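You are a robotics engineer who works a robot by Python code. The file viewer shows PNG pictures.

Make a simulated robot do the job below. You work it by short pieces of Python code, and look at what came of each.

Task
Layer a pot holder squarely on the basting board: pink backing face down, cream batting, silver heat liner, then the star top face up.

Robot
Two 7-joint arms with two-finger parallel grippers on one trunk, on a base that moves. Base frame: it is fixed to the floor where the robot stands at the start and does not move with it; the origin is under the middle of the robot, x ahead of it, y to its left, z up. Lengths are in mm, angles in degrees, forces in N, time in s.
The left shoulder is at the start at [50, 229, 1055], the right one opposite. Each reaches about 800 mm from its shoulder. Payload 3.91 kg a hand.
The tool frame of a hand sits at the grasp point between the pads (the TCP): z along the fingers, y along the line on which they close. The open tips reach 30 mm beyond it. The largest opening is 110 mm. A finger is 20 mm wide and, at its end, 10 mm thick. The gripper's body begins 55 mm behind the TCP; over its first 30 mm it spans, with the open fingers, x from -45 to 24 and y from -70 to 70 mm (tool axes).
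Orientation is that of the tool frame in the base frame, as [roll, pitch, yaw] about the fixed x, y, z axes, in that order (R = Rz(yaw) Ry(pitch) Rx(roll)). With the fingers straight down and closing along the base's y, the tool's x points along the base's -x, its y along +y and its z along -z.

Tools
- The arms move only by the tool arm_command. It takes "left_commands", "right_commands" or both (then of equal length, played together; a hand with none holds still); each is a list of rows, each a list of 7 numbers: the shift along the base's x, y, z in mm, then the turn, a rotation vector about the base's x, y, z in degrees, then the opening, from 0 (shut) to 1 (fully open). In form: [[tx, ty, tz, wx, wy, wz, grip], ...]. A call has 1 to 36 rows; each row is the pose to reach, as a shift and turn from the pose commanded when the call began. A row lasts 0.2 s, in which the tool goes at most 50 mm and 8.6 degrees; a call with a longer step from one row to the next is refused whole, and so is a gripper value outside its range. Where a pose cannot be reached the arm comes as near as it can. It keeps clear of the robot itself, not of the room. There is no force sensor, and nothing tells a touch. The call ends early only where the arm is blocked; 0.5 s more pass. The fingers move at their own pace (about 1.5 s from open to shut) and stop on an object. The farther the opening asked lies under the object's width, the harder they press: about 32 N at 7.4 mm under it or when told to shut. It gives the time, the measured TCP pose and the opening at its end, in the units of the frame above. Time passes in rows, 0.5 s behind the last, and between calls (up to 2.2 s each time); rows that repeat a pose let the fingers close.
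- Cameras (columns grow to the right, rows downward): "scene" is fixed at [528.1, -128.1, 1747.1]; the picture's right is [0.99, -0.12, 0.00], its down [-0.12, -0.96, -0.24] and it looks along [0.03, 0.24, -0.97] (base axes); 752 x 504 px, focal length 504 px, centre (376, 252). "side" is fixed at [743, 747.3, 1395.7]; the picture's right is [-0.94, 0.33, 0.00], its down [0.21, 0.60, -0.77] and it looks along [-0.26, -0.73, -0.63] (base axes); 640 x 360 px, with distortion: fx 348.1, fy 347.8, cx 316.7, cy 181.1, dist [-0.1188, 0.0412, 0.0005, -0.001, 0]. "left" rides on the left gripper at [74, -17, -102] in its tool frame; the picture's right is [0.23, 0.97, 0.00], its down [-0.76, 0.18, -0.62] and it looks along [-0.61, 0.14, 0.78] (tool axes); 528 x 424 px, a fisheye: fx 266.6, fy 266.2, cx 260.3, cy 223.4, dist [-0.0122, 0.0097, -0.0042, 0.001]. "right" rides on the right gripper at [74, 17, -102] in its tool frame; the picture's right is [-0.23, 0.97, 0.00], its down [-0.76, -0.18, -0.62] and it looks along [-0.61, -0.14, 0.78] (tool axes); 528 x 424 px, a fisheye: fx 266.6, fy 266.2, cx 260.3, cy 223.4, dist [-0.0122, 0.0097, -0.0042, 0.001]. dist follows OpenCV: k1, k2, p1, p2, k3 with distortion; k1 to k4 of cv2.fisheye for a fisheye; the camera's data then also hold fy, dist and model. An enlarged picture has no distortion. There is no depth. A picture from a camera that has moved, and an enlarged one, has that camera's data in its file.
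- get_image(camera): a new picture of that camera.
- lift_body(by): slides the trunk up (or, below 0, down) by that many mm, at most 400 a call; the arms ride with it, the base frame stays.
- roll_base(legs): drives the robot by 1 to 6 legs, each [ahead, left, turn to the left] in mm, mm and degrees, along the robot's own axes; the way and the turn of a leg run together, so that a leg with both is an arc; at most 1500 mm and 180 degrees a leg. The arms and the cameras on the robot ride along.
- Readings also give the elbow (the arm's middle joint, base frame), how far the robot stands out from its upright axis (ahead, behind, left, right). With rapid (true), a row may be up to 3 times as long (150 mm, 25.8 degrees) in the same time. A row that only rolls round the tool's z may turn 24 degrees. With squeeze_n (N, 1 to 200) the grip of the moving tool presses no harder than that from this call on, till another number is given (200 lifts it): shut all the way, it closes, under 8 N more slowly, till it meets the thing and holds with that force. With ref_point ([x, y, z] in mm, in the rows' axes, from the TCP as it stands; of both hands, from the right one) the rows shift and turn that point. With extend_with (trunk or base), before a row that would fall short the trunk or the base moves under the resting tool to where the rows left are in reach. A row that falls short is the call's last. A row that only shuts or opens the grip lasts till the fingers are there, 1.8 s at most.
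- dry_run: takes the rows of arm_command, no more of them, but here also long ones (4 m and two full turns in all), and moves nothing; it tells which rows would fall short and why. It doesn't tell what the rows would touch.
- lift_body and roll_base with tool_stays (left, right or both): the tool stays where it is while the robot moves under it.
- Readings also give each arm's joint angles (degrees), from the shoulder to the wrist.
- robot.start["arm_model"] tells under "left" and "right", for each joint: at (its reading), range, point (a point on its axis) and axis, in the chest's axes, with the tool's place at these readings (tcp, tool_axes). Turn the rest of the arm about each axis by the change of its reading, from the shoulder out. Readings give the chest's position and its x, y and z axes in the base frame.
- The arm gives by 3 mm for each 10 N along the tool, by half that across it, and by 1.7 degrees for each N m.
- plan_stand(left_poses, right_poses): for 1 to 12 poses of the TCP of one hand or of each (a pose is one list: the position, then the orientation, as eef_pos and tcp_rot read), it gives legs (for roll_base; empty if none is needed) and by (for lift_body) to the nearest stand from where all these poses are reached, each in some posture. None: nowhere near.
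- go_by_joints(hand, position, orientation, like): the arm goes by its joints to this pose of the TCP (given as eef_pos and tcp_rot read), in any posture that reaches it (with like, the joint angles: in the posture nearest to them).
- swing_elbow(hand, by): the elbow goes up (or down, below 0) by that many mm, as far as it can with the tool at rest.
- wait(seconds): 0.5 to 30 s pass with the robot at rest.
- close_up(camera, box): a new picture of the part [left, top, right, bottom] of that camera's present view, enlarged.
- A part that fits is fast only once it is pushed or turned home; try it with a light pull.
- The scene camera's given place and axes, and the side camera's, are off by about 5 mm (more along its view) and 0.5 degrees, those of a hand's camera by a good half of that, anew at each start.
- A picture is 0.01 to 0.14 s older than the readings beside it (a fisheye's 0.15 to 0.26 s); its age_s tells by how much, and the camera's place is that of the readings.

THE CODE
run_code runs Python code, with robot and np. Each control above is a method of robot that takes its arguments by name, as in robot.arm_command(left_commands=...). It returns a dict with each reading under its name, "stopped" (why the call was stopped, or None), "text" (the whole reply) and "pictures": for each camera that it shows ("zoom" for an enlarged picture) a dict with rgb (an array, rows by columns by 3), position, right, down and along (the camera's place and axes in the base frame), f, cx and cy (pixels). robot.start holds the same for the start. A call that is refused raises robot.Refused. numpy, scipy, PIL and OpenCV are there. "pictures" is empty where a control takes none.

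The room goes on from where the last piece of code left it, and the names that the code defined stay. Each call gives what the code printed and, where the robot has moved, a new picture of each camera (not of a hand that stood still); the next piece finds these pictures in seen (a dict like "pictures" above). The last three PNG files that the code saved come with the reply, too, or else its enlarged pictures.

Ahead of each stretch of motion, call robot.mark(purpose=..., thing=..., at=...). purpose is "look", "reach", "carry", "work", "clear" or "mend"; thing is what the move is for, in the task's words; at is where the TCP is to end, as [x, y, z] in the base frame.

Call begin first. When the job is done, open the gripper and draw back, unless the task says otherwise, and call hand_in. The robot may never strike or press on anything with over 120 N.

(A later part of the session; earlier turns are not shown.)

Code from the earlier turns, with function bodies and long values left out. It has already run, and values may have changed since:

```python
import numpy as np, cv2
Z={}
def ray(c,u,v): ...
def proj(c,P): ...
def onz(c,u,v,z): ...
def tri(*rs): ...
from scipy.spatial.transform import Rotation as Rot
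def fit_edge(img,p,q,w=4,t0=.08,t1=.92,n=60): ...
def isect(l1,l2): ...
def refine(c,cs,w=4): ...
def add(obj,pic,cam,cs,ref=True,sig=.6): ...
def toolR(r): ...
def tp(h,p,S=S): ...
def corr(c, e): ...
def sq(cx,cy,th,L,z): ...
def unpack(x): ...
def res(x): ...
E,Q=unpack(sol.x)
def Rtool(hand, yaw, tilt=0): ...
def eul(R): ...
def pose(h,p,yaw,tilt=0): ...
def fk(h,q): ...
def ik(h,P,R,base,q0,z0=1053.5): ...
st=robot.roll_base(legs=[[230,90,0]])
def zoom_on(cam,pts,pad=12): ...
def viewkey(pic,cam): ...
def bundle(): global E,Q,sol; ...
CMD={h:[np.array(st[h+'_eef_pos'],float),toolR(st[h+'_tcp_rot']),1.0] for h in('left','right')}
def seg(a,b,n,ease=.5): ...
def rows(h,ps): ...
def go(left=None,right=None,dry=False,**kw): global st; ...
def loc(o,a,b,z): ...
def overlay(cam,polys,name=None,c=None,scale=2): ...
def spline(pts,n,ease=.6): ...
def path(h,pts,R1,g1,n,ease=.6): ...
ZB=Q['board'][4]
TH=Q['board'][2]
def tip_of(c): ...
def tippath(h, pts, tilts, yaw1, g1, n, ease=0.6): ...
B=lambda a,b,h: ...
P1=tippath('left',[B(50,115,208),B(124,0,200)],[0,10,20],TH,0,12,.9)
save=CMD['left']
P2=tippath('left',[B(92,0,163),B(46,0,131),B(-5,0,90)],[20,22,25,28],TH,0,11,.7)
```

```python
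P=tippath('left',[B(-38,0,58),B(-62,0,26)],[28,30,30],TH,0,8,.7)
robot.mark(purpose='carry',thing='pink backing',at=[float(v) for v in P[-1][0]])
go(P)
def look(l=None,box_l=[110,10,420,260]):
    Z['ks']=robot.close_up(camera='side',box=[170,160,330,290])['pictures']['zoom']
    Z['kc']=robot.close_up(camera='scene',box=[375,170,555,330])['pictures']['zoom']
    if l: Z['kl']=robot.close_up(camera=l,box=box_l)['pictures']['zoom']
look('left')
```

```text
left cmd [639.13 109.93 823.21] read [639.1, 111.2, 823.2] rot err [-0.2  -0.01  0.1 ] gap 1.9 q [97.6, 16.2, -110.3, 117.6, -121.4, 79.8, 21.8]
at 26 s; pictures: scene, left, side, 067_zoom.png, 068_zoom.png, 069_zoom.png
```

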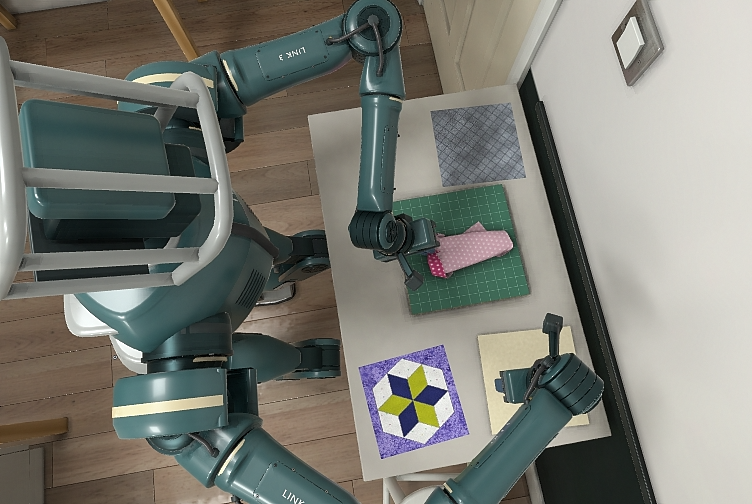

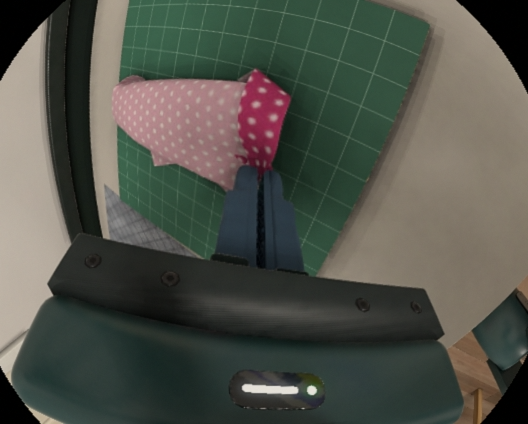

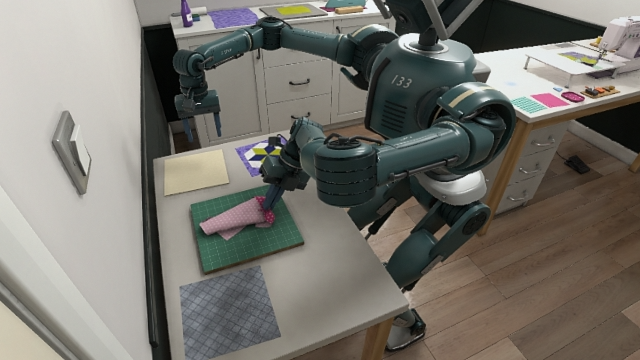

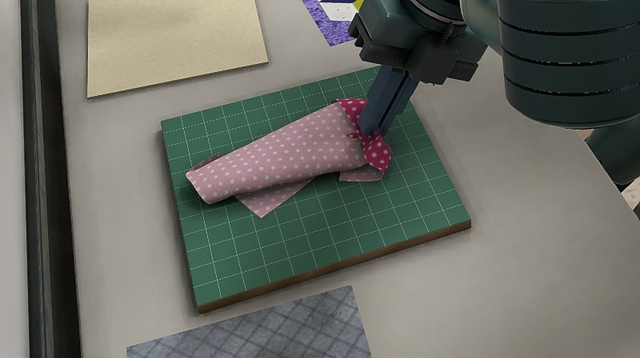

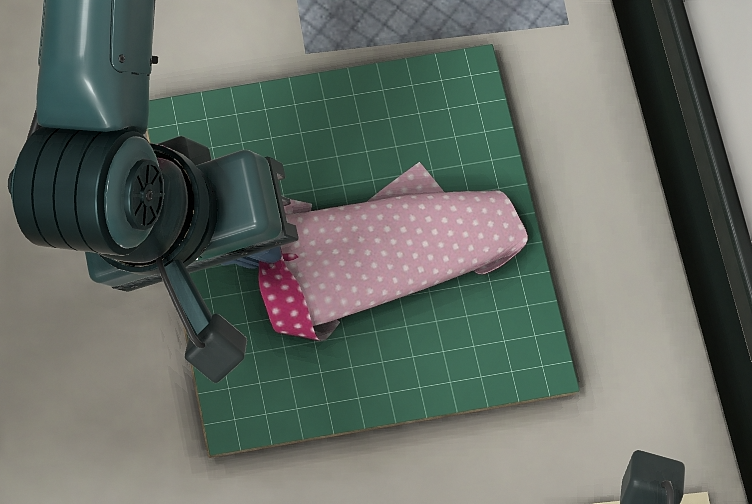

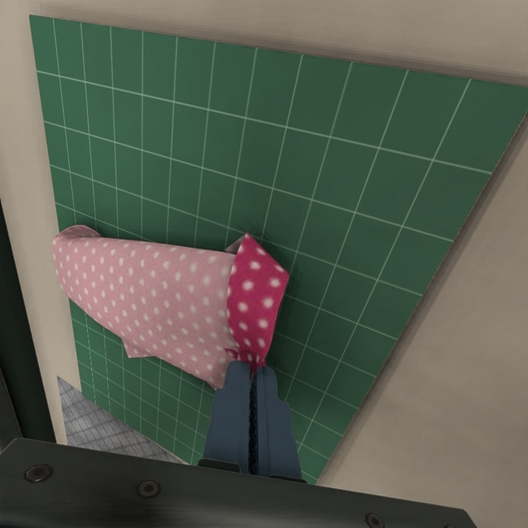

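```python
import time,os
print(os.cpu_count())
Z['k3s']=robot.close_up(camera='side',box=[190,185,290,250])['pictures']['zoom']
Z['k3']=robot.close_up(camera='scene',box=[415,210,525,290])['pictures']['zoom']
Z['k3r']=robot.get_image(camera='right')['pictures']['right']
```

```text
2
at 26 s; pictures: 071_zoom.png, 072_zoom.png
```

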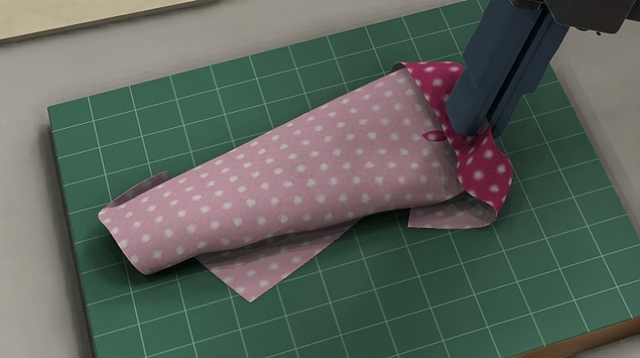

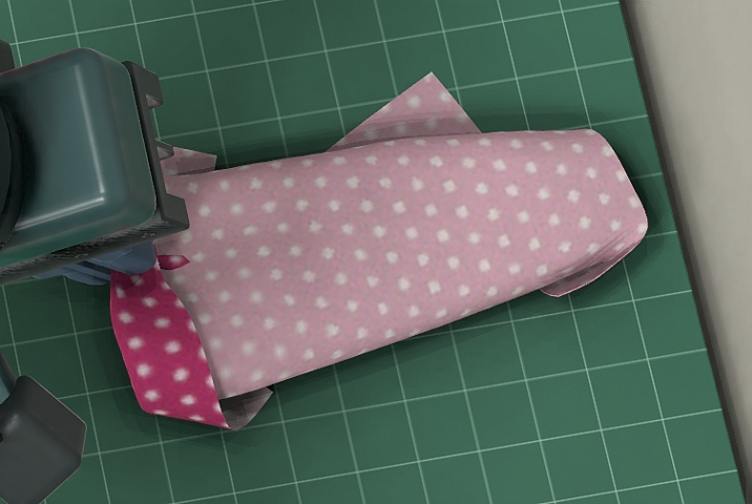

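```python
def RT(h,yaw,tilt=0,al=0): return Rtool(h,yaw,tilt)@Rot.from_euler('y',al,degrees=True).as_matrix()
def tpath(h,pts,Rs,g1,n,ease=.6,gspan=(0,1)):
    # tip waypoints, with an orientation at each (or one for the end)
    from scipy.spatial.transform import Slerp
    c=CMD[h];pts=np.array([tip_of(c)]+list(pts));P,t=spline(pts,n,ease)
    s=np.r_[0,np.cumsum(np.linalg.norm(np.diff(pts,axis=0),axis=1))];s/=s[-1]
    if isinstance(Rs,list): sl=Slerp(s,Rot.from_matrix(np.array([c[1]]+Rs)))
    else: sl=Slerp([0,1],Rot.from_matrix(np.array([c[1],Rs])))
    out=[]
    for i in range(n):
        R=sl(min(1,t[i])).as_matrix();u=np.clip(((i+1)/n-gspan[0])/(gspan[1]-gspan[0]),0,1)
        out.append([P[i]-30*R[:,2],R,c[2]+(g1-c[2])*u])
    return out
def steps(h,P):
    Q_=[CMD[h]]+P
    print(h,'max step',max(np.linalg.norm(a[0]-b[0]) for a,b in zip(Q_,Q_[1:])).round(1),max(np.degrees(Rot.from_matrix(a[1]@b[1].T).magnitude()) for a,b in zip(Q_,Q_[1:])).round(1))
BASE=(223.8,88.2,0)
def jointtrack(h,P,k=3):
    q=np.array(st[h+'_joint angles'],float)
    for i,(p,R,g) in enumerate(P):
        q,e=ik(h,p,R,BASE,q,st['chest position'][2])
        if i%k==0 or i==len(P)-1: print(i,np.round(p),np.round(q),round(e,1),np.round(fk(h,q)[2][3]+[BASE[0],BASE[1],1054]))
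PL=tpath('left',[np.array([672,118,900.]),np.array([680,130,1025.])],RT('left',TH,5),0,16)
PR=tpath('right',[np.array([620,-40,850.])],RT('right',-35,0,88),40/110,16,.3)
steps('left',PL);steps('right',PR);jointtrack('left',PL);jointtrack('right',PR)
go(PL,PR,dry=True)
```

```text
left max step 19.1 2.0
right max step 14.1 6.7
0 [641. 110. 831.] [  98.   17. -109.  117. -119.   80.   20.] 0.0 [ 574.  389. 1092.]
3 [650. 113. 868.] [ 102.   19. -104.  115. -109.   80.   12.] 0.0 [ 568.  400. 1111.]
6 [661. 117. 920.] [106.  21. -98. 109. -97.  83.   2.] 0.0 [ 560.  409. 1132.]
9 [669. 122. 976.] [109.  21. -93. 101. -85.  89.  -7.] 0.0 [ 554.  411. 1150.]
12 [ 675.  127. 1025.] [112.  20. -89.  93. -77.  96. -13.] 0.0 [ 550.  406. 1166.]
15 [ 677.  130. 1055.] [114.  19. -87.  87. -73. 100. -17.] 0.0 [ 547.  399. 1176.]
0 [ 759. -151.  899.] [ 99.  43. -97.  83. -82.  86. -49.] 0.0 [ 510. -339. 1087.]
3 [ 731. -139.  894.] [ 95.  55. -93.  96. -78.  73. -43.] 0.0 [ 469. -382. 1069.]
6 [ 697. -122.  885.] [ 87.  67. -91. 109. -74.  53. -41.] 0.0 [ 415. -417. 1048.]
9 [ 661. -103.  873.] [ 77.  76. -91. 120. -66.  28. -48.] 0.0 [ 364. -437. 1033.]
12 [628. -83. 861.] [ 37.  79. -64. 126. -28.  10. -92.] 0.0 [ 328. -441.  998.]
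15 [603. -65. 851.] [  -9.   64.  -24.  128.  -16.   12. -115.] 0.0 [ 270. -415.  908.]
every row is in reach
at 26 s; pictures: scene, side
```

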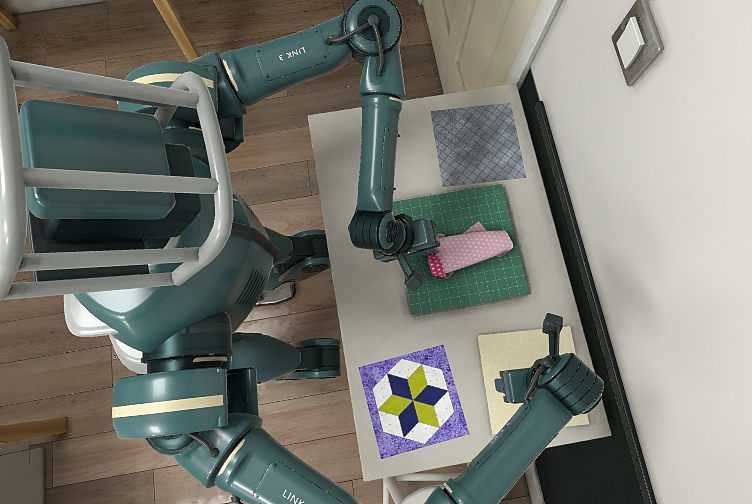

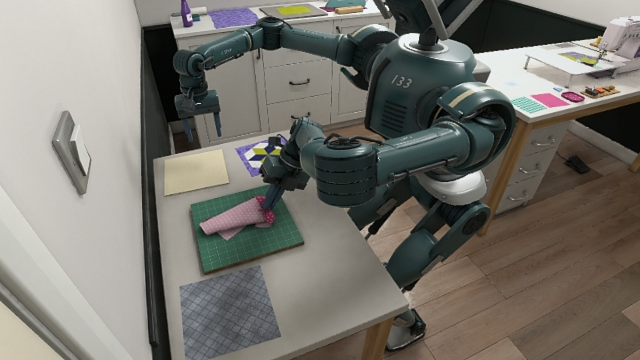

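```python
PR=tpath('right',[np.array([650,-60,860.])],RT('right',-15,0,62),40/110,16,.4)
robot.mark(purpose='mend',thing='pink backing',at=[float(v) for v in PL[-1][0]])
go(PL,PR)
def look_at(pts,cams_,pad=10):
    for cam in cams_:
        Z['z'+cam]=zoom_on(cam,pts,pad)
box=lambda c,dx,dy,z0,z1:[np.array([c[0]+a*dx,c[1]+b*dy,z]) for a in(-1,1) for b in(-1,1) for z in(z0,z1)]
```

```text
left cmd [ 677.39  129.84 1054.89] read [677.3, 129.3, 1053.1] rot err [-0.29 -0.22  0.01] gap 1.9 q [113.8, 19.0, -87.2, 87.3, -72.6, 99.5, -16.3]
right cmd [643.14 -85.59 874.08] read [642.6, -85.7, 873.6] rot err [-0.11 -0.02  0.21] gap 39.6 q [69.1, 74.4, -84.2, 116.5, -46.5, 35.1, -66.0]
at 31 s; pictures: scene, right, left, side
```

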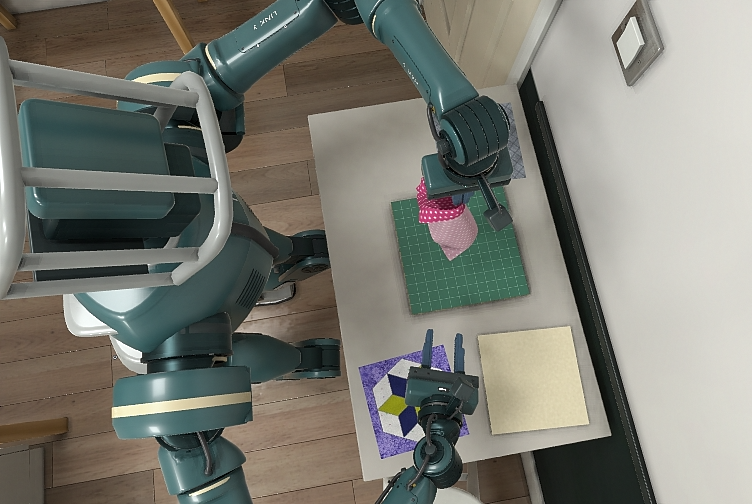

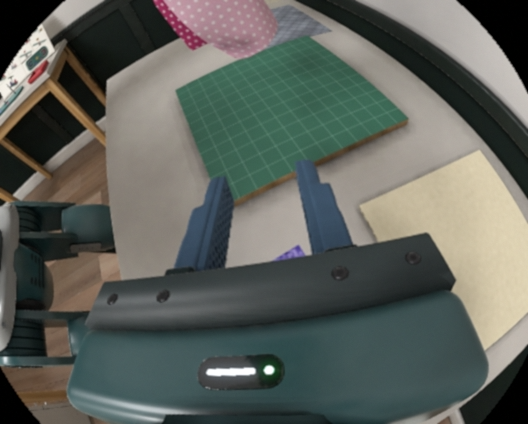

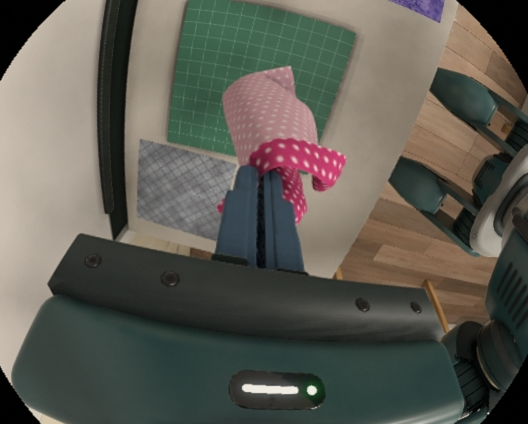

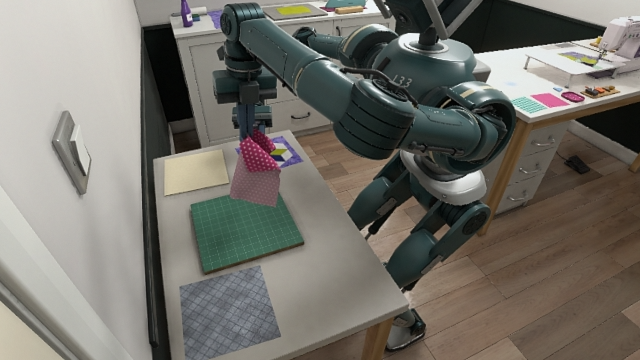

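```python
look_at(box((680,130),70,80,830,1040),['scene','side'],4)
Z['zleft']=robot.close_up(camera='left',box=[150,30,400,260])['pictures']['zoom']
```

```text
at 33 s; pictures: 078_zoom.png, 079_zoom.png, 080_zoom.png
```

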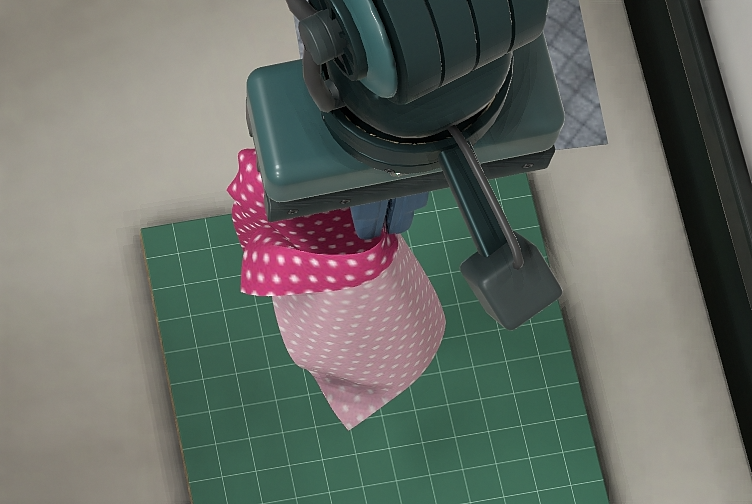

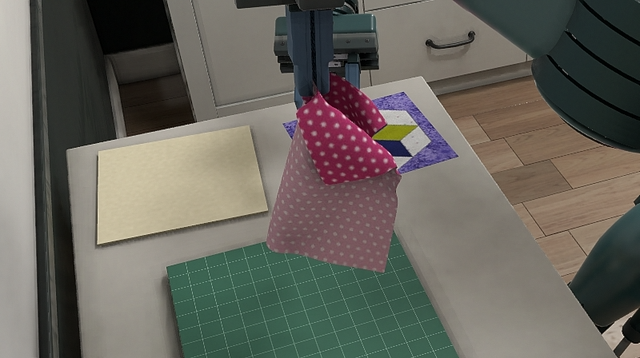

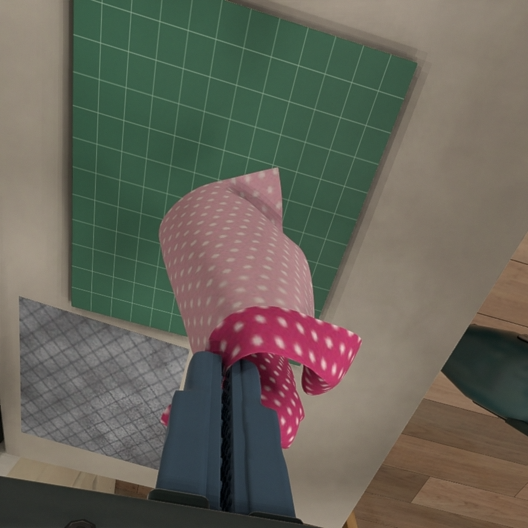

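```python
Z['zright']=robot.close_up(camera='right',box=[140,0,300,90])['pictures']['zoom']
cs,cl,cd,cr=[corr(Z['z'+c],E[c]) for c in('scene','left','side','right')]
X,e=tri(ray(cs,349,430),ray(cl,277,167));print('C',X,e,proj(cr,X),proj(cd,X))
def curve_match(c1,p,c2,poly):
    # point p in c1, somewhere on the polyline in c2
    best=None;r1=ray(c1,*p);poly=np.array(poly,float)
    for a,b in zip(poly,poly[1:]):
        for t in np.linspace(0,1,40):
            X,e=tri(r1,ray(c2,*(a+t*(b-a))))
            if best is None or e[0]<best[1]: best=(X,e[0])
    return best
for p in[(376,411),(403,390),(430,363)]: print('bottom',curve_match(cs,p,cl,[(277,167),(237,177),(200,186),(175,203),(160,225)]))
for p in[(331,400),(311,373),(293,362),(280,330)]: print('side',curve_match(cs,p,cl,[(277,167),(281,200),(283,232),(302,251),(311,280),(315,315)]))
X,e=tri(ray(cs,241,294),ray(cl,362,336));print('A',X,e,proj(cd,X))
```

```text
C [679.36  70.18 864.08] [np.float64(1.8108842081236995), np.float64(1.810884208123755)] [357.32 386.57] [322.33 202.48]
bottom (array([710.77,  94.29, 789.01]), np.float64(0.0065817091452408))
bottom (array([724.01, 100.42, 807.48]), np.float64(0.010337010375014905))
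bottom (array([714.67,  86.99, 919.27]), np.float64(1.2413570073968667))
side (array([671.69,  83.39, 874.53]), np.float64(0.008407036461251086))
side (array([663.75,  99.54, 872.36]), np.float64(0.0822807604805586))
side (array([654.13, 104.48, 879.77]), np.float64(0.006181876922794261))
side (array([644.08, 111.4 , 918.94]), np.float64(0.054406181922962586))
A [620.66 116.17 971.5 ] [np.float64(0.16910821714590912), np.float64(0.1691082171458852)] [385.29 122.84]
at 33 s; pictures: 081_zoom.png
```

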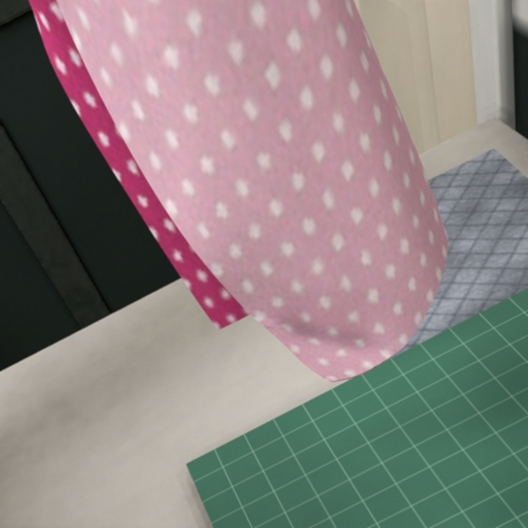

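```python
Z['zright']=robot.close_up(camera='right',box=[185,10,290,80])['pictures']['zoom']
Z['zscene']=robot.close_up(camera='scene',box=[410,195,500,270])['pictures']['zoom']
Z['zleft']=robot.close_up(camera='left',box=[215,45,330,160])['pictures']['zoom']
```

```text
at 33 s; pictures: 082_zoom.png, 083_zoom.png, 084_zoom.png
```

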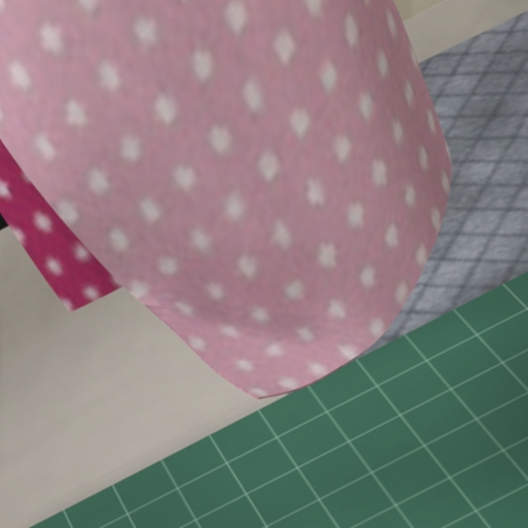

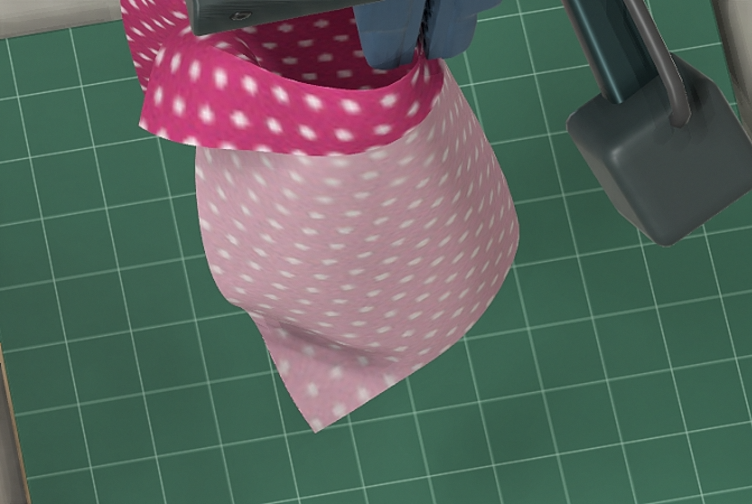

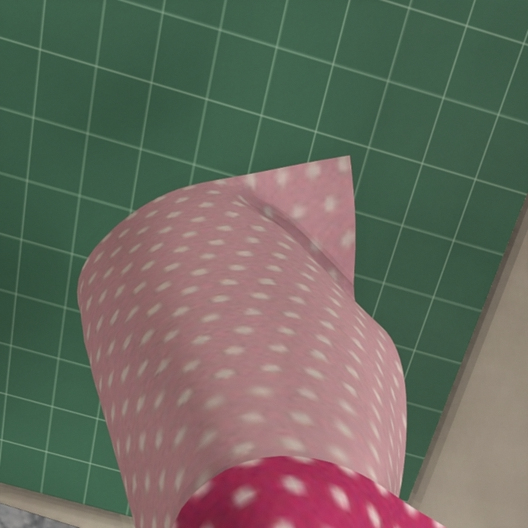

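```python
cs,cl,cr=[corr(Z['z'+c],E[c]) for c in('scene','left','right')]
C,e=tri(ray(cs,316,433),ray(cl,350,155),ray(cr,259,399));print('C',C,np.round(e,1))
for p in[(355,409),(395,385),(440,358),(480,320)]: print('bottom',curve_match(cs,p,cr,[(259,399),(300,389),(350,362),(390,332),(425,280),(450,195)]))
for p in[(292,390),(270,348),(250,313),(225,298),(205,250)]: print('side',curve_match(cs,p,cr,[(259,399),(215,367),(180,335),(135,295),(100,270),(50,205),(0,140)]))
for p in[(300,164),(250,173),(200,184)]: print('bottom l',curve_match(cl,p,cr,[(259,399),(300,389),(350,362),(390,332),(425,280),(450,195)]))
for p in[(353,200),(355,250),(355,300),(385,335)]: print('side l',curve_match(cl,p,cr,[(259,399),(215,367),(180,335),(135,295),(100,270),(50,205),(0,140)]))
```

```text
C [671.17  72.28 867.4 ] [1.1 1.2 0.6]
bottom (array([683.18,  77.54, 862.96]), np.float64(0.061318338841044887))
bottom (array([695.55,  83.57, 860.24]), np.float64(0.042766962910195855))
bottom (array([708.71,  89.62, 860.6 ]), np.float64(0.001480631576314784))
bottom (array([720.3 ,  98.02, 864.51]), np.float64(0.005312855037469813))
side (array([665.59,  82.48, 872.23]), np.float64(0.016296843904283525))
side (array([660.74,  93.6 , 876.41]), np.float64(0.0009534429011530059))
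side (array([656.24, 102.82, 880.15]), np.float64(0.023106342901598232))
side (array([647.02, 101.96, 901.7 ]), np.float64(0.010011969186047787))
side (array([643.82, 114.59, 904.9 ]), np.float64(0.6583394460454846))
bottom l (array([682.5 ,  79.53, 861.74]), np.float64(0.06705689368135485))
bottom l (array([694.84,  85.86, 858.64]), np.float64(0.025856237898885925))
bottom l (array([707.53,  92.63, 857.53]), np.float64(0.005565187177947481))
side l (array([666.27,  82.36, 871.04]), np.float64(0.01605505414595266))
side l (array([661.61,  92.73, 875.31]), np.float64(0.021014174603688048))
side l (array([657.29, 103.74, 878.39]), np.float64(0.027349185003988342))
side l (array([648.49, 106.38, 895.79]), np.float64(0.016411996983353928))
at 33 s; pictures: none, as the robot has not moved
```

```python
u_=lambda v: np.array(v,float)/np.linalg.norm(v)
C=np.array([670.8,73,867.]);e1=u_([24,12.5,-8]);e2=u_([-14.5,31,12]);n=u_(np.cross(e1,e2))
f=u_(np.cos(np.radians(35))*e1+np.sin(np.radians(35))*e2)
yv=u_(n+np.array([.25,0,0]));yv=u_(yv-f*(yv@f))
RC=np.stack([np.cross(yv,f),yv,f],1);print(RC,n)
PR=tpath('right',[C-60*f+[8,-12,0],C-22*f],RC,36/110,11,.5)
steps('right',PR);jointtrack('right',PR,2);go(None,PR,dry=True)
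```

```text
[[-0.71  0.52  0.48]
 [ 0.41 -0.25  0.88]
 [ 0.58  0.82 -0.04]] [ 0.39 -0.17  0.91]
right max step 12.8 6.6
0 [642. -79. 875.] [ 68.  74. -84. 118. -48.  32. -68.] 0.0 [ 370. -434. 1018.]
2 [639. -60. 877.] [ 66.  74. -84. 122. -51.  23. -74.] 0.0 [ 372. -433. 1013.]
4 [637. -35. 878.] [ 62.  71. -83. 125. -55.  12. -82.] 0.0 [ 378. -428. 1000.]
6 [638. -10. 876.] [ 53.  67. -78. 126. -60.   4. -93.] 0.0 [ 387. -419.  974.]
8 [642.  12. 872.] [  40.   61.  -67.  124.  -66.    2. -104.] 0.0 [ 387. -402.  930.]
10 [646.  27. 869.] [  29.   54.  -56.  122.  -68.    5. -114.] 0.0 [ 378. -382.  888.]
every row is in reach
at 33 s; pictures: scene, side
```

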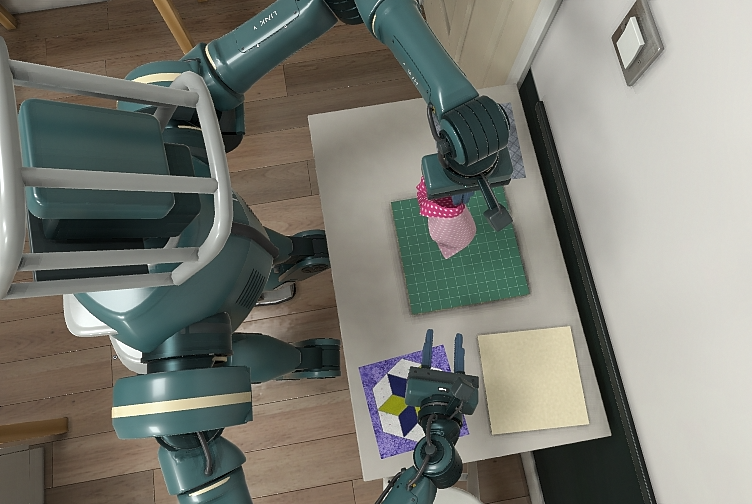

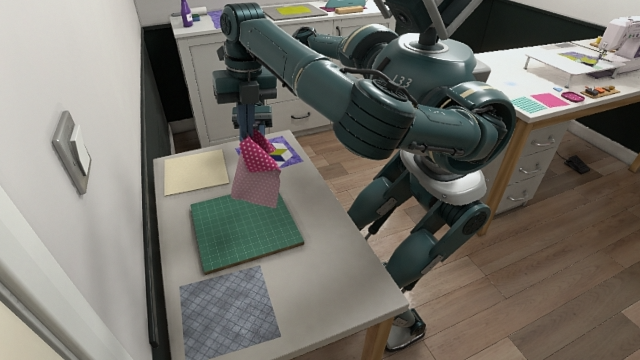

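```python
robot.mark(purpose='mend',thing='pink backing',at=[float(v) for v in C+16*f-30*f])
go(None,PR)
Z['zright']=robot.close_up(camera='right',box=[180,70,340,230])['pictures']['zoom']
Z['zscene']=robot.close_up(camera='scene',box=[400,205,500,300])['pictures']['zoom']
print(proj(corr(Z['zright'],E['right']),C),proj(corr(Z['zscene'],E['scene']),C))
```

```text
right cmd [645.84  27.44 869.27] read [646.7, 27.1, 867.5] rot err [-0.05  0.14  0.16] gap 36.1 q [27.9, 54.1, -55.0, 121.8, -68.3, 5.5, -114.0]
[279.12 339.85] [353.32 283.79]
at 36 s; pictures: scene, right, side, 088_zoom.png, 089_zoom.png
```

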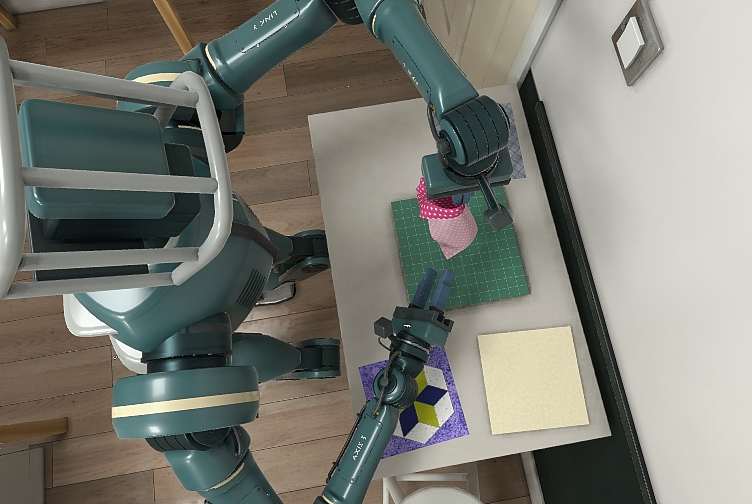

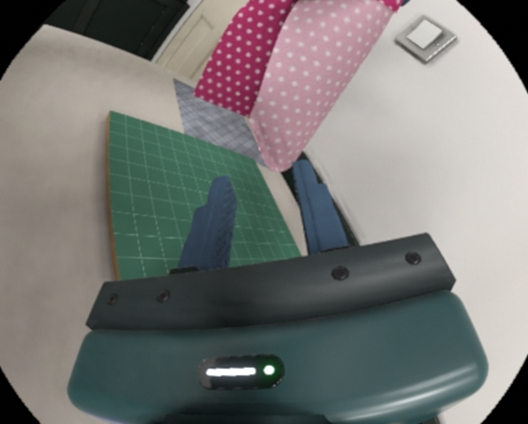

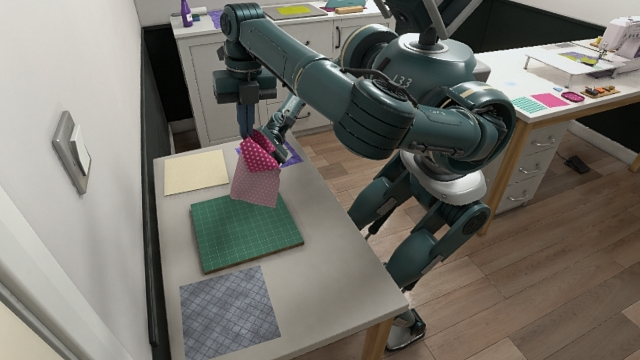

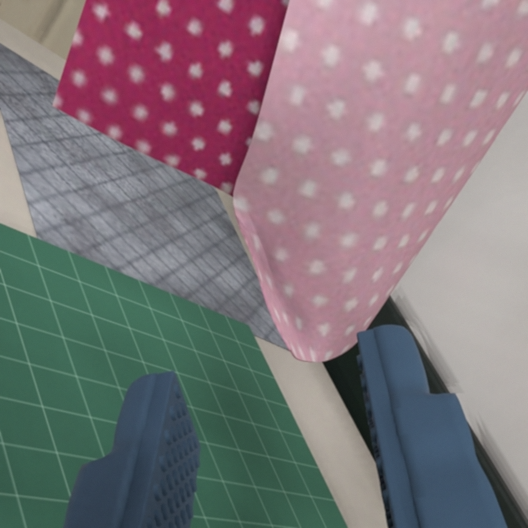

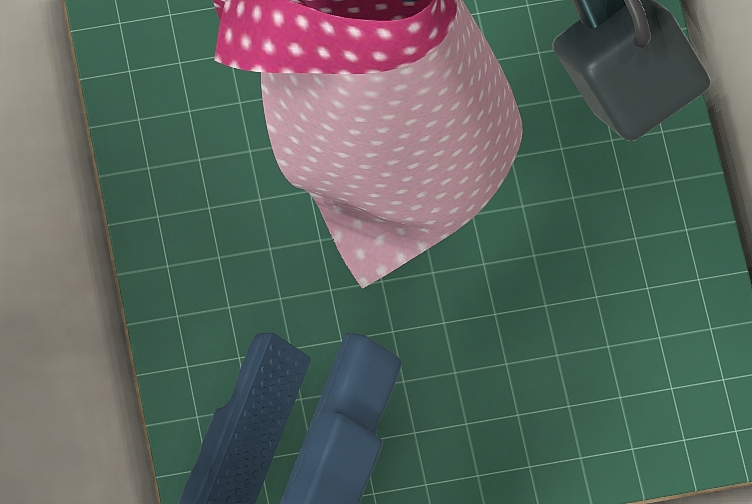

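```python
C,e=tri(ray(corr(Z['zscene'],E['scene']),363,288),ray(corr(Z['zright'],E['right']),293,351));print(C,e)
tipR=C+19*f+[-.5,0,1]
robot.mark(purpose='mend',thing='pink backing',at=[float(v) for v in tipR-30*f])
PR=tpath('right',[tipR],RC,30/110,5,.8)
PR+=[[PR[-1][0],RC,0]]
go(None,PR)
Z['zright']=robot.close_up(camera='right',box=[180,70,340,230])['pictures']['zoom']
Z['zscene']=robot.close_up(camera='scene',box=[400,185,500,280])['pictures']['zoom']
```

```text
[674.    70.87 867.27] [np.float64(0.3503396860864374), np.float64(0.35033968608634125)]
right cmd [668.22  61.23 868.75] read [668.6, 60.0, 869.5] rot err [-0.11  0.06  0.26] gap 1.7 q [45.6, 50.3, -73.3, 117.0, -68.7, -2.9, -108.7]
at 38 s; pictures: scene, right, side, 092_zoom.png, 093_zoom.png
```

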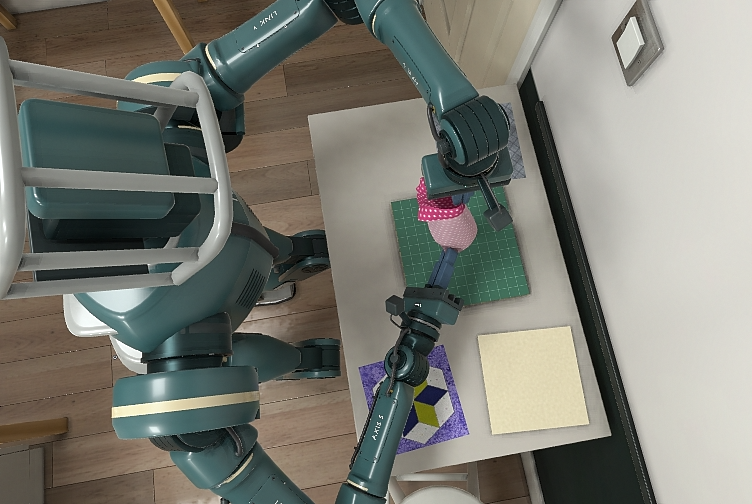

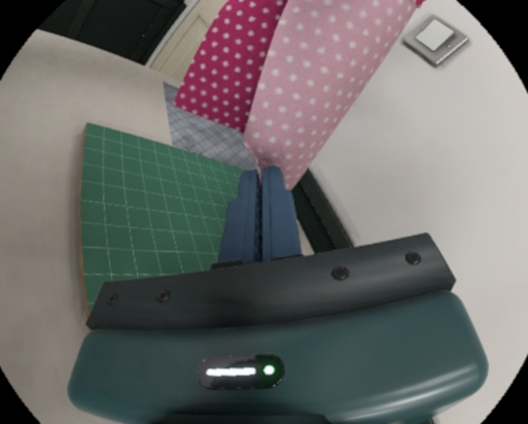

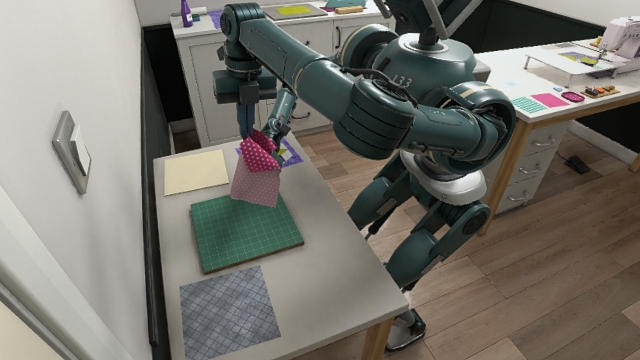

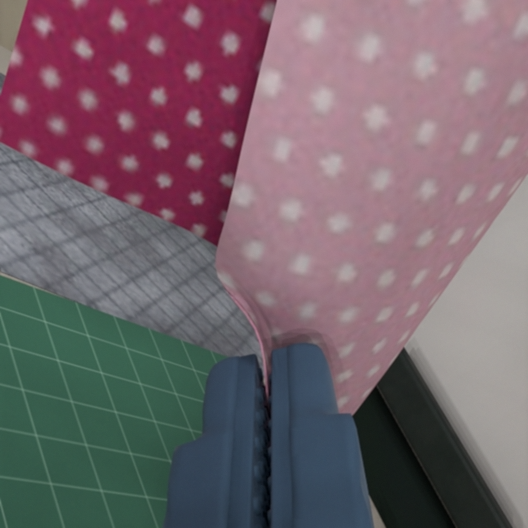

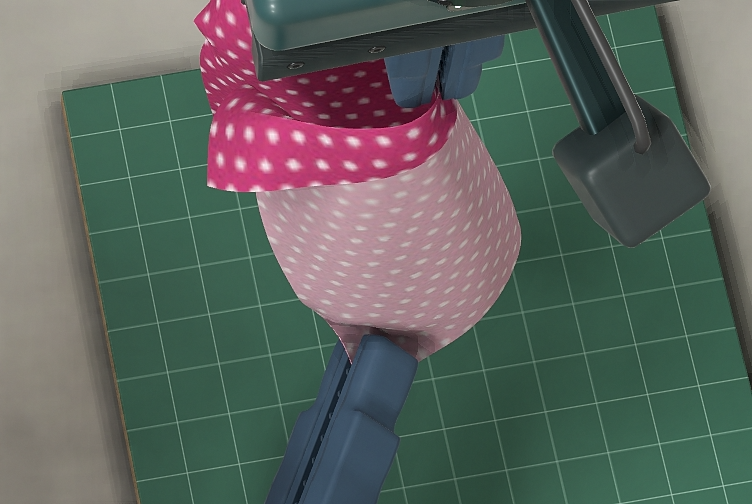

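```python
PR=tpath('right',[np.array([688,55,950.]),np.array([690,60,1055.])],RT('right',TH,0,20),0,15,.4)
PL=tpath('left',[np.array([685,185,1020.]),np.array([688,212,995.])],RT('left',TH,5,40),0,15,.3)
steps('right',PR);steps('left',PL)
print(np.round([np.linalg.norm(tip_of(a)-tip_of(b)) for a,b in zip(PL,PR)]))
camp=lambda h,c: c[0]+c[1]@np.array([74,-17 if h=='left' else 17,-102.])
print(np.round([np.linalg.norm(camp('left',a)-camp('right',b)) for a,b in zip(PL,PR)]))
jointtrack('right',PR,2);go(PL,PR,dry=True)
```

```text
right max step 17.5 6.1
left max step 8.4 3.1
[159. 154. 149. 146. 143. 141. 140. 139. 139. 140. 143. 147. 152. 158. 163.]
[251. 239. 226. 213. 200. 188. 177. 167. 159. 154. 152. 153. 156. 161. 167.]
0 [669.  57. 878.] [  61.   53.  -89.  119.  -55.   -9. -113.] 0.0 [ 453. -375.  957.]
2 [671.  48. 903.] [  90.   53. -112.  123.  -33.  -12. -117.] 0.0 [ 476. -376. 1047.]
4 [673.  39. 934.] [ 118.   47. -132.  124.  -15.   -8. -113.] 0.0 [ 478. -356. 1146.]
6 [677.  33. 968.] [ 138.   36. -144.  121.   -5.    3. -103.] 0.0 [ 458. -313. 1235.]
8 [ 680.   33. 1002.] [ 147.   28. -145.  114.  -14.   21.  -79.] 0.0 [ 441. -277. 1278.]
10 [ 684.   38. 1035.] [ 150.   21. -145.  103.  -10.   39.  -72.] 0.0 [ 435. -239. 1301.]
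12 [ 688.   44. 1063.] [ 150.   14. -144.   92.   -8.   55.  -67.] 0.0 [ 439. -205. 1309.]
14 [ 691.   50. 1083.] [ 149.    9. -144.   82.   -7.   67.  -64.] 0.0 [ 447. -178. 1309.]
every row is in reach
at 38 s; pictures: scene, side
```

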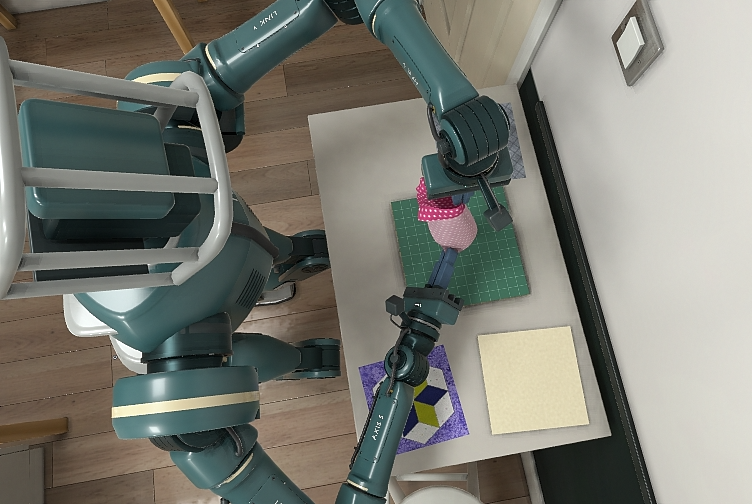

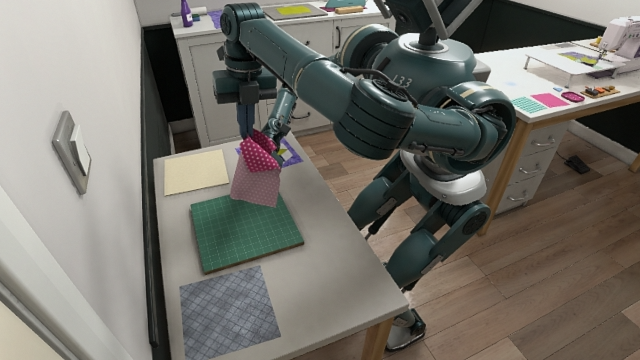

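```python
def jorient(h,P,qguess,w=None):
    # keep the tip path of P, take the orientations from a straight line in joint space
    q0=np.array(st[h+'_joint angles'],float);z0=st['chest position'][2]
    q1,e=ik(h,P[-1][0],P[-1][1],BASE,np.array(qguess,float),z0);print('end q',np.round(q1),round(e,1))
    d0=CMD[h][1]@fk(h,q0)[1].T;out=[];n=len(P)
    for i,c in enumerate(P):
        t=(i+1)/n;t=.7*t+.3*t*t*(3-2*t);R=fk(h,q0+(q1-q0)*t)[1]
        R=Rot.from_rotvec(Rot.from_matrix(d0).as_rotvec()*(1-t)).as_matrix()@Rot.from_matrix(R).as_matrix()
        if i==n-1: R=c[1]
        out.append([tip_of(c)-30*R[:,2],R,c[2]])
    return out
PR2=jorient('right',PR,[105,30,-85,90,-65,85,-40])
steps('right',PR2);jointtrack('right',PR2,2)
for c in PR2[::2]: print(np.round(c[1][:,2],2),np.round(c[1][:,1],2))
print(np.round([np.linalg.norm(camp('left',a)-camp('right',b)) for a,b in zip(PL,PR2)]))
```

```text
end q [112.  25. -84.  82. -61.  90. -31.] 0.0
right max step 17.6 6.9
0 [670.  56. 878.] [  46.   51.  -70.  116.  -66.    4. -108.] 0.0 [ 429. -368.  911.]
2 [676.  45. 901.] [  52.   52.  -68.  114.  -60.   18. -102.] 0.0 [ 440. -375.  936.]
4 [681.  35. 931.] [ 64.  53. -70. 111. -58.  32. -91.] 0.0 [ 458. -377.  970.]
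6 [686.  28. 964.] [ 76.  51. -73. 106. -58.  47. -78.] 0.0 [ 481. -368. 1008.]
8 [689.  29. 999.] [ 88.  46. -76. 101. -58.  61. -64.] 0.0 [ 505. -348. 1051.]
10 [ 690.   35. 1033.] [ 99.  39. -79.  95. -59.  72. -51.] 0.0 [ 524. -320. 1095.]
12 [ 691.   42. 1062.] [107.  32. -83.  88. -59.  82. -40.] 0.0 [ 535. -287. 1137.]
14 [ 691.   50. 1083.] [113.  25. -86.  82. -60.  89. -31.] 0.0 [ 538. -255. 1169.]
[ 0.43  0.9  -0.08] [ 0.57 -0.2   0.79]
[ 0.31  0.94 -0.17] [ 0.68 -0.09  0.73]
[ 0.18  0.94 -0.3 ] [0.78 0.05 0.62]
[ 0.07  0.88 -0.46] [0.86 0.18 0.48]
[ 0.    0.78 -0.62] [0.91 0.25 0.32]
[-0.03  0.64 -0.77] [0.96 0.24 0.17]
[-0.03  0.48 -0.87] [0.98 0.17 0.06]
[-0.02  0.34 -0.94] [ 1.    0.06 -0.  ]
[253. 244. 235. 226. 218. 210. 202. 194. 186. 178. 172. 168. 166. 166. 167.]
at 38 s; pictures: none, as the robot has not moved
```

```python
robot.mark(purpose='mend',thing='pink backing',at=[float(v) for v in PR2[-1][0]])
go(PL,PR2)
```

```text
left cmd [ 684.83  231.13 1017.89] read [685.5, 231.7, 1017.1] rot err [-0.08  0.01  0.08] gap 1.9 q [92.5, 54.7, -73.7, 104.1, -64.0, 72.1, -37.8]
right cmd [ 690.63   49.76 1083.19] read [692.4, 50.4, 1083.9] rot err [-0.11  0.09  0.04] gap 1.7 q [114.0, 25.4, -87.0, 82.4, -58.8, 88.8, -31.7]
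at 42 s; pictures: scene, right, left, side
```

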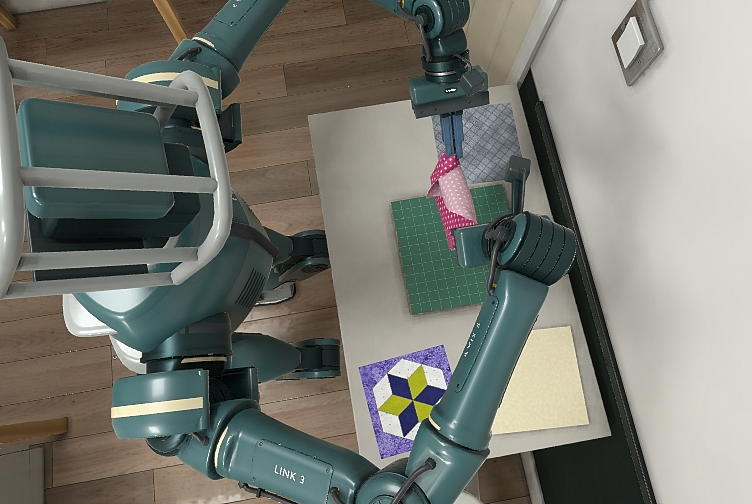

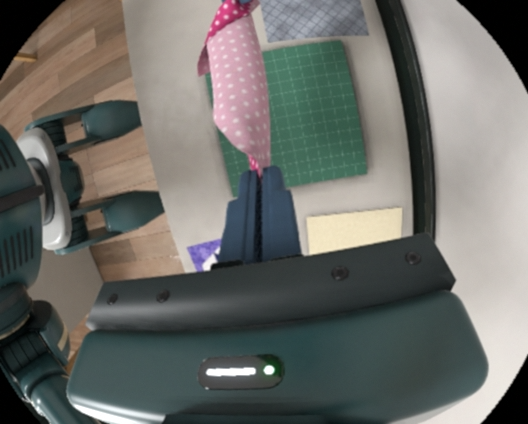

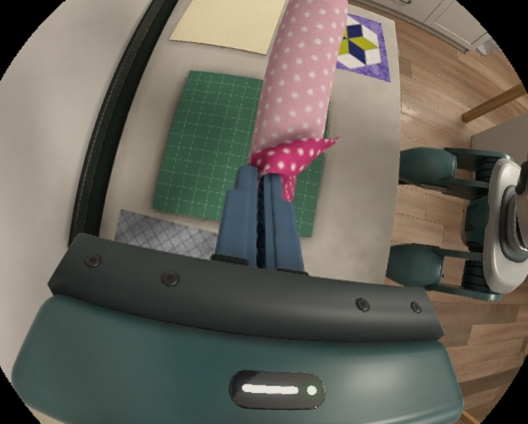

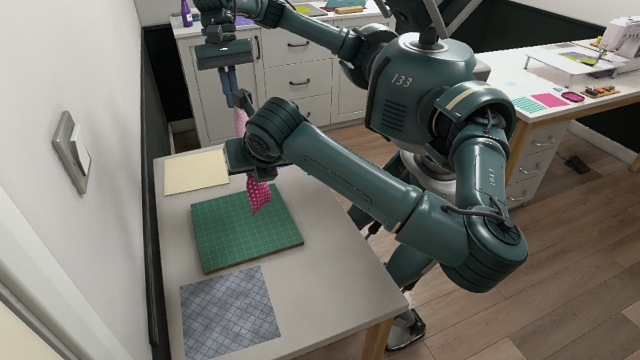

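```python
p,R,g=CMD['left']
save=CMD['left'];CMD['left']=[p,R,36/110]
PL=tpath('left',[np.array([682,222,950.]),np.array([670,185,890.])],RT('left',15,0,62),36/110,9,.6)
CMD['left']=save
robot.mark(purpose='mend',thing='pink backing',at=[float(v) for v in PL[-1][0]])
go([[p,R,36/110]]+PL)
```

```text
left cmd [663.14 210.59 904.08] read [664.0, 208.1, 902.3] rot err [ 0.06  0.16 -0.06] gap 35.7 q [70.5, 65.1, -78.6, 116.6, -60.9, 34.8, -45.6]
at 45 s; pictures: scene, left, side
```

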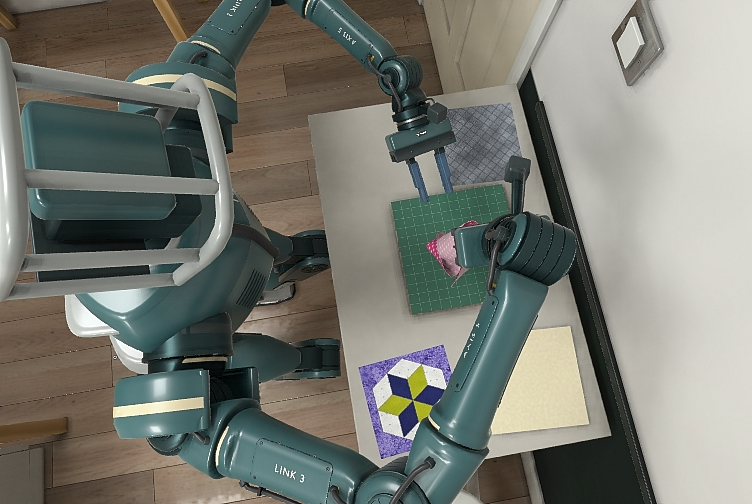

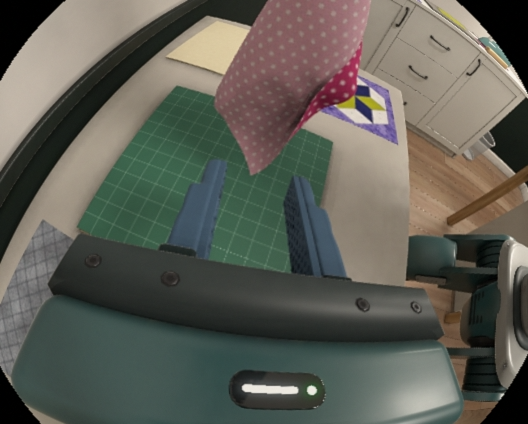

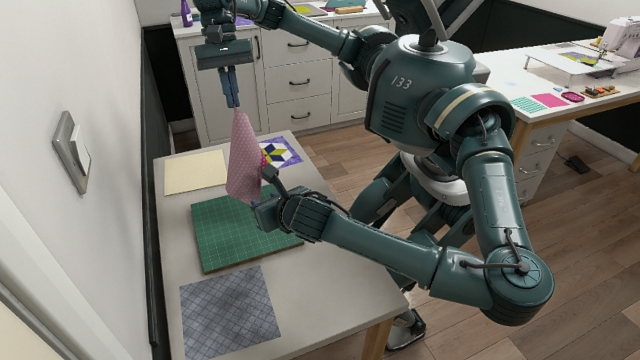

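```python
look_at(box((690,70),70,80,780,1060),['scene','side'],2)
Z['zleft']=robot.close_up(camera='left',box=[150,0,400,200])['pictures']['zoom']
```

```text
at 47 s; pictures: 101_zoom.png, 102_zoom.png, 103_zoom.png
```

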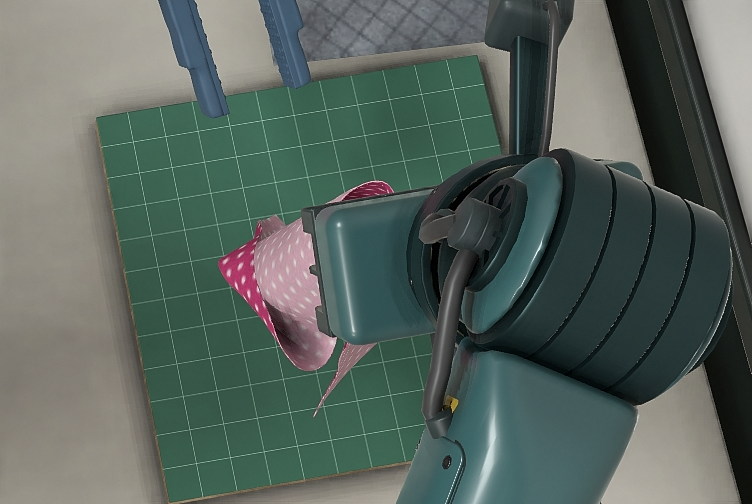

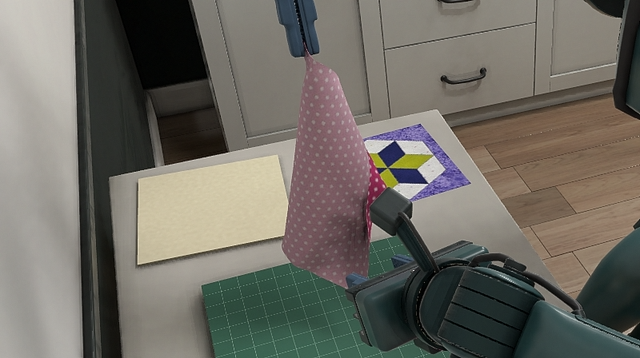

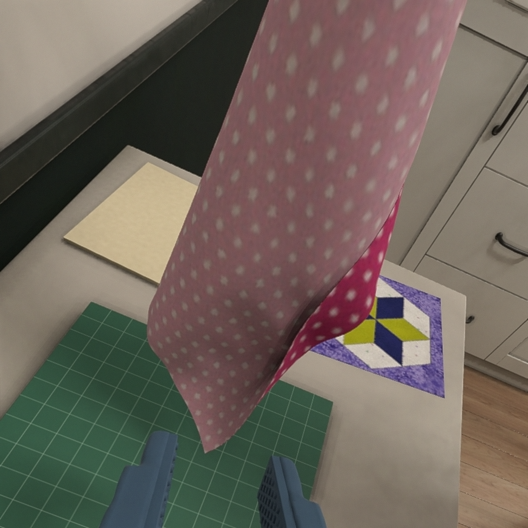

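```python
Z['zscene']=robot.close_up(camera='scene',box=[410,215,500,295])['pictures']['zoom']
Z['zleft']=robot.close_up(camera='left',box=[270,20,400,150])['pictures']['zoom']
Z['zright']=robot.close_up(camera='right',box=[180,50,330,200])['pictures']['zoom']
```

```text
at 48 s; pictures: 104_zoom.png, 105_zoom.png, 106_zoom.png
```

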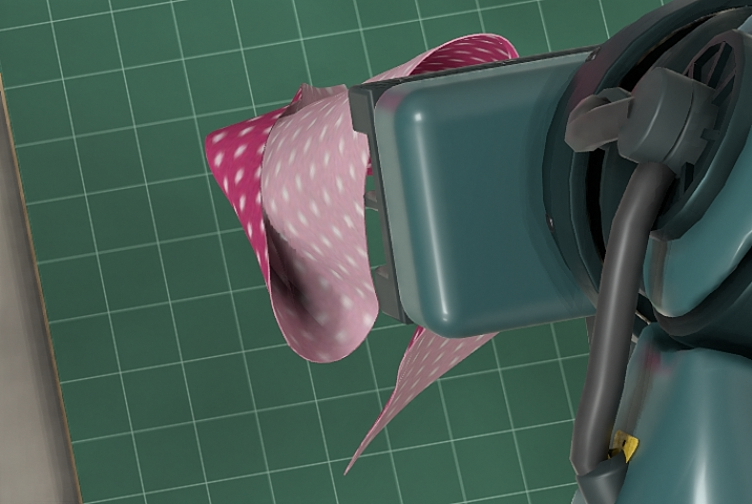

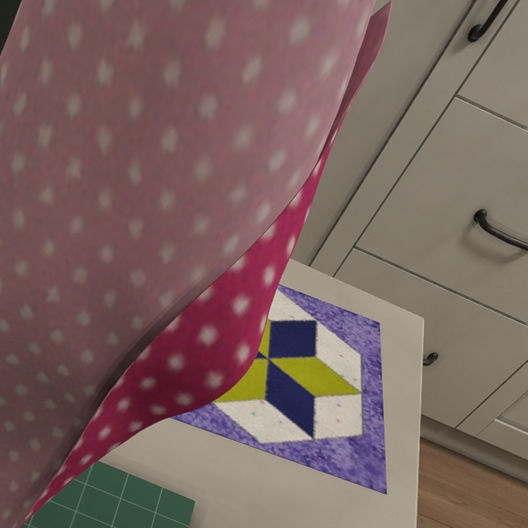

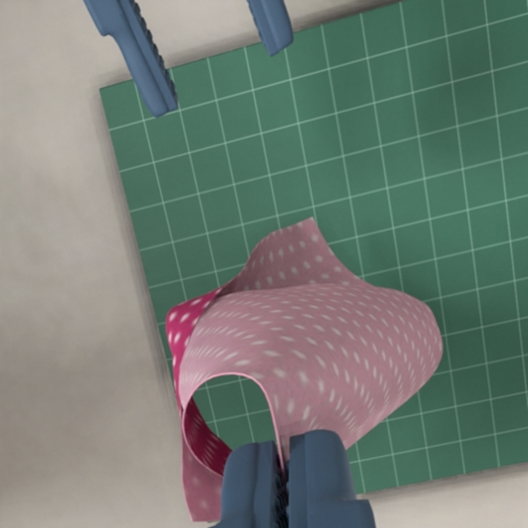

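```python
Z['zside']=robot.close_up(camera='side',box=[215,130,300,200])['pictures']['zoom']
Z['zside2']=robot.close_up(camera='side',box=[205,85,275,135])['pictures']['zoom']
```

```text
at 48 s; pictures: 107_zoom.png, 108_zoom.png
```

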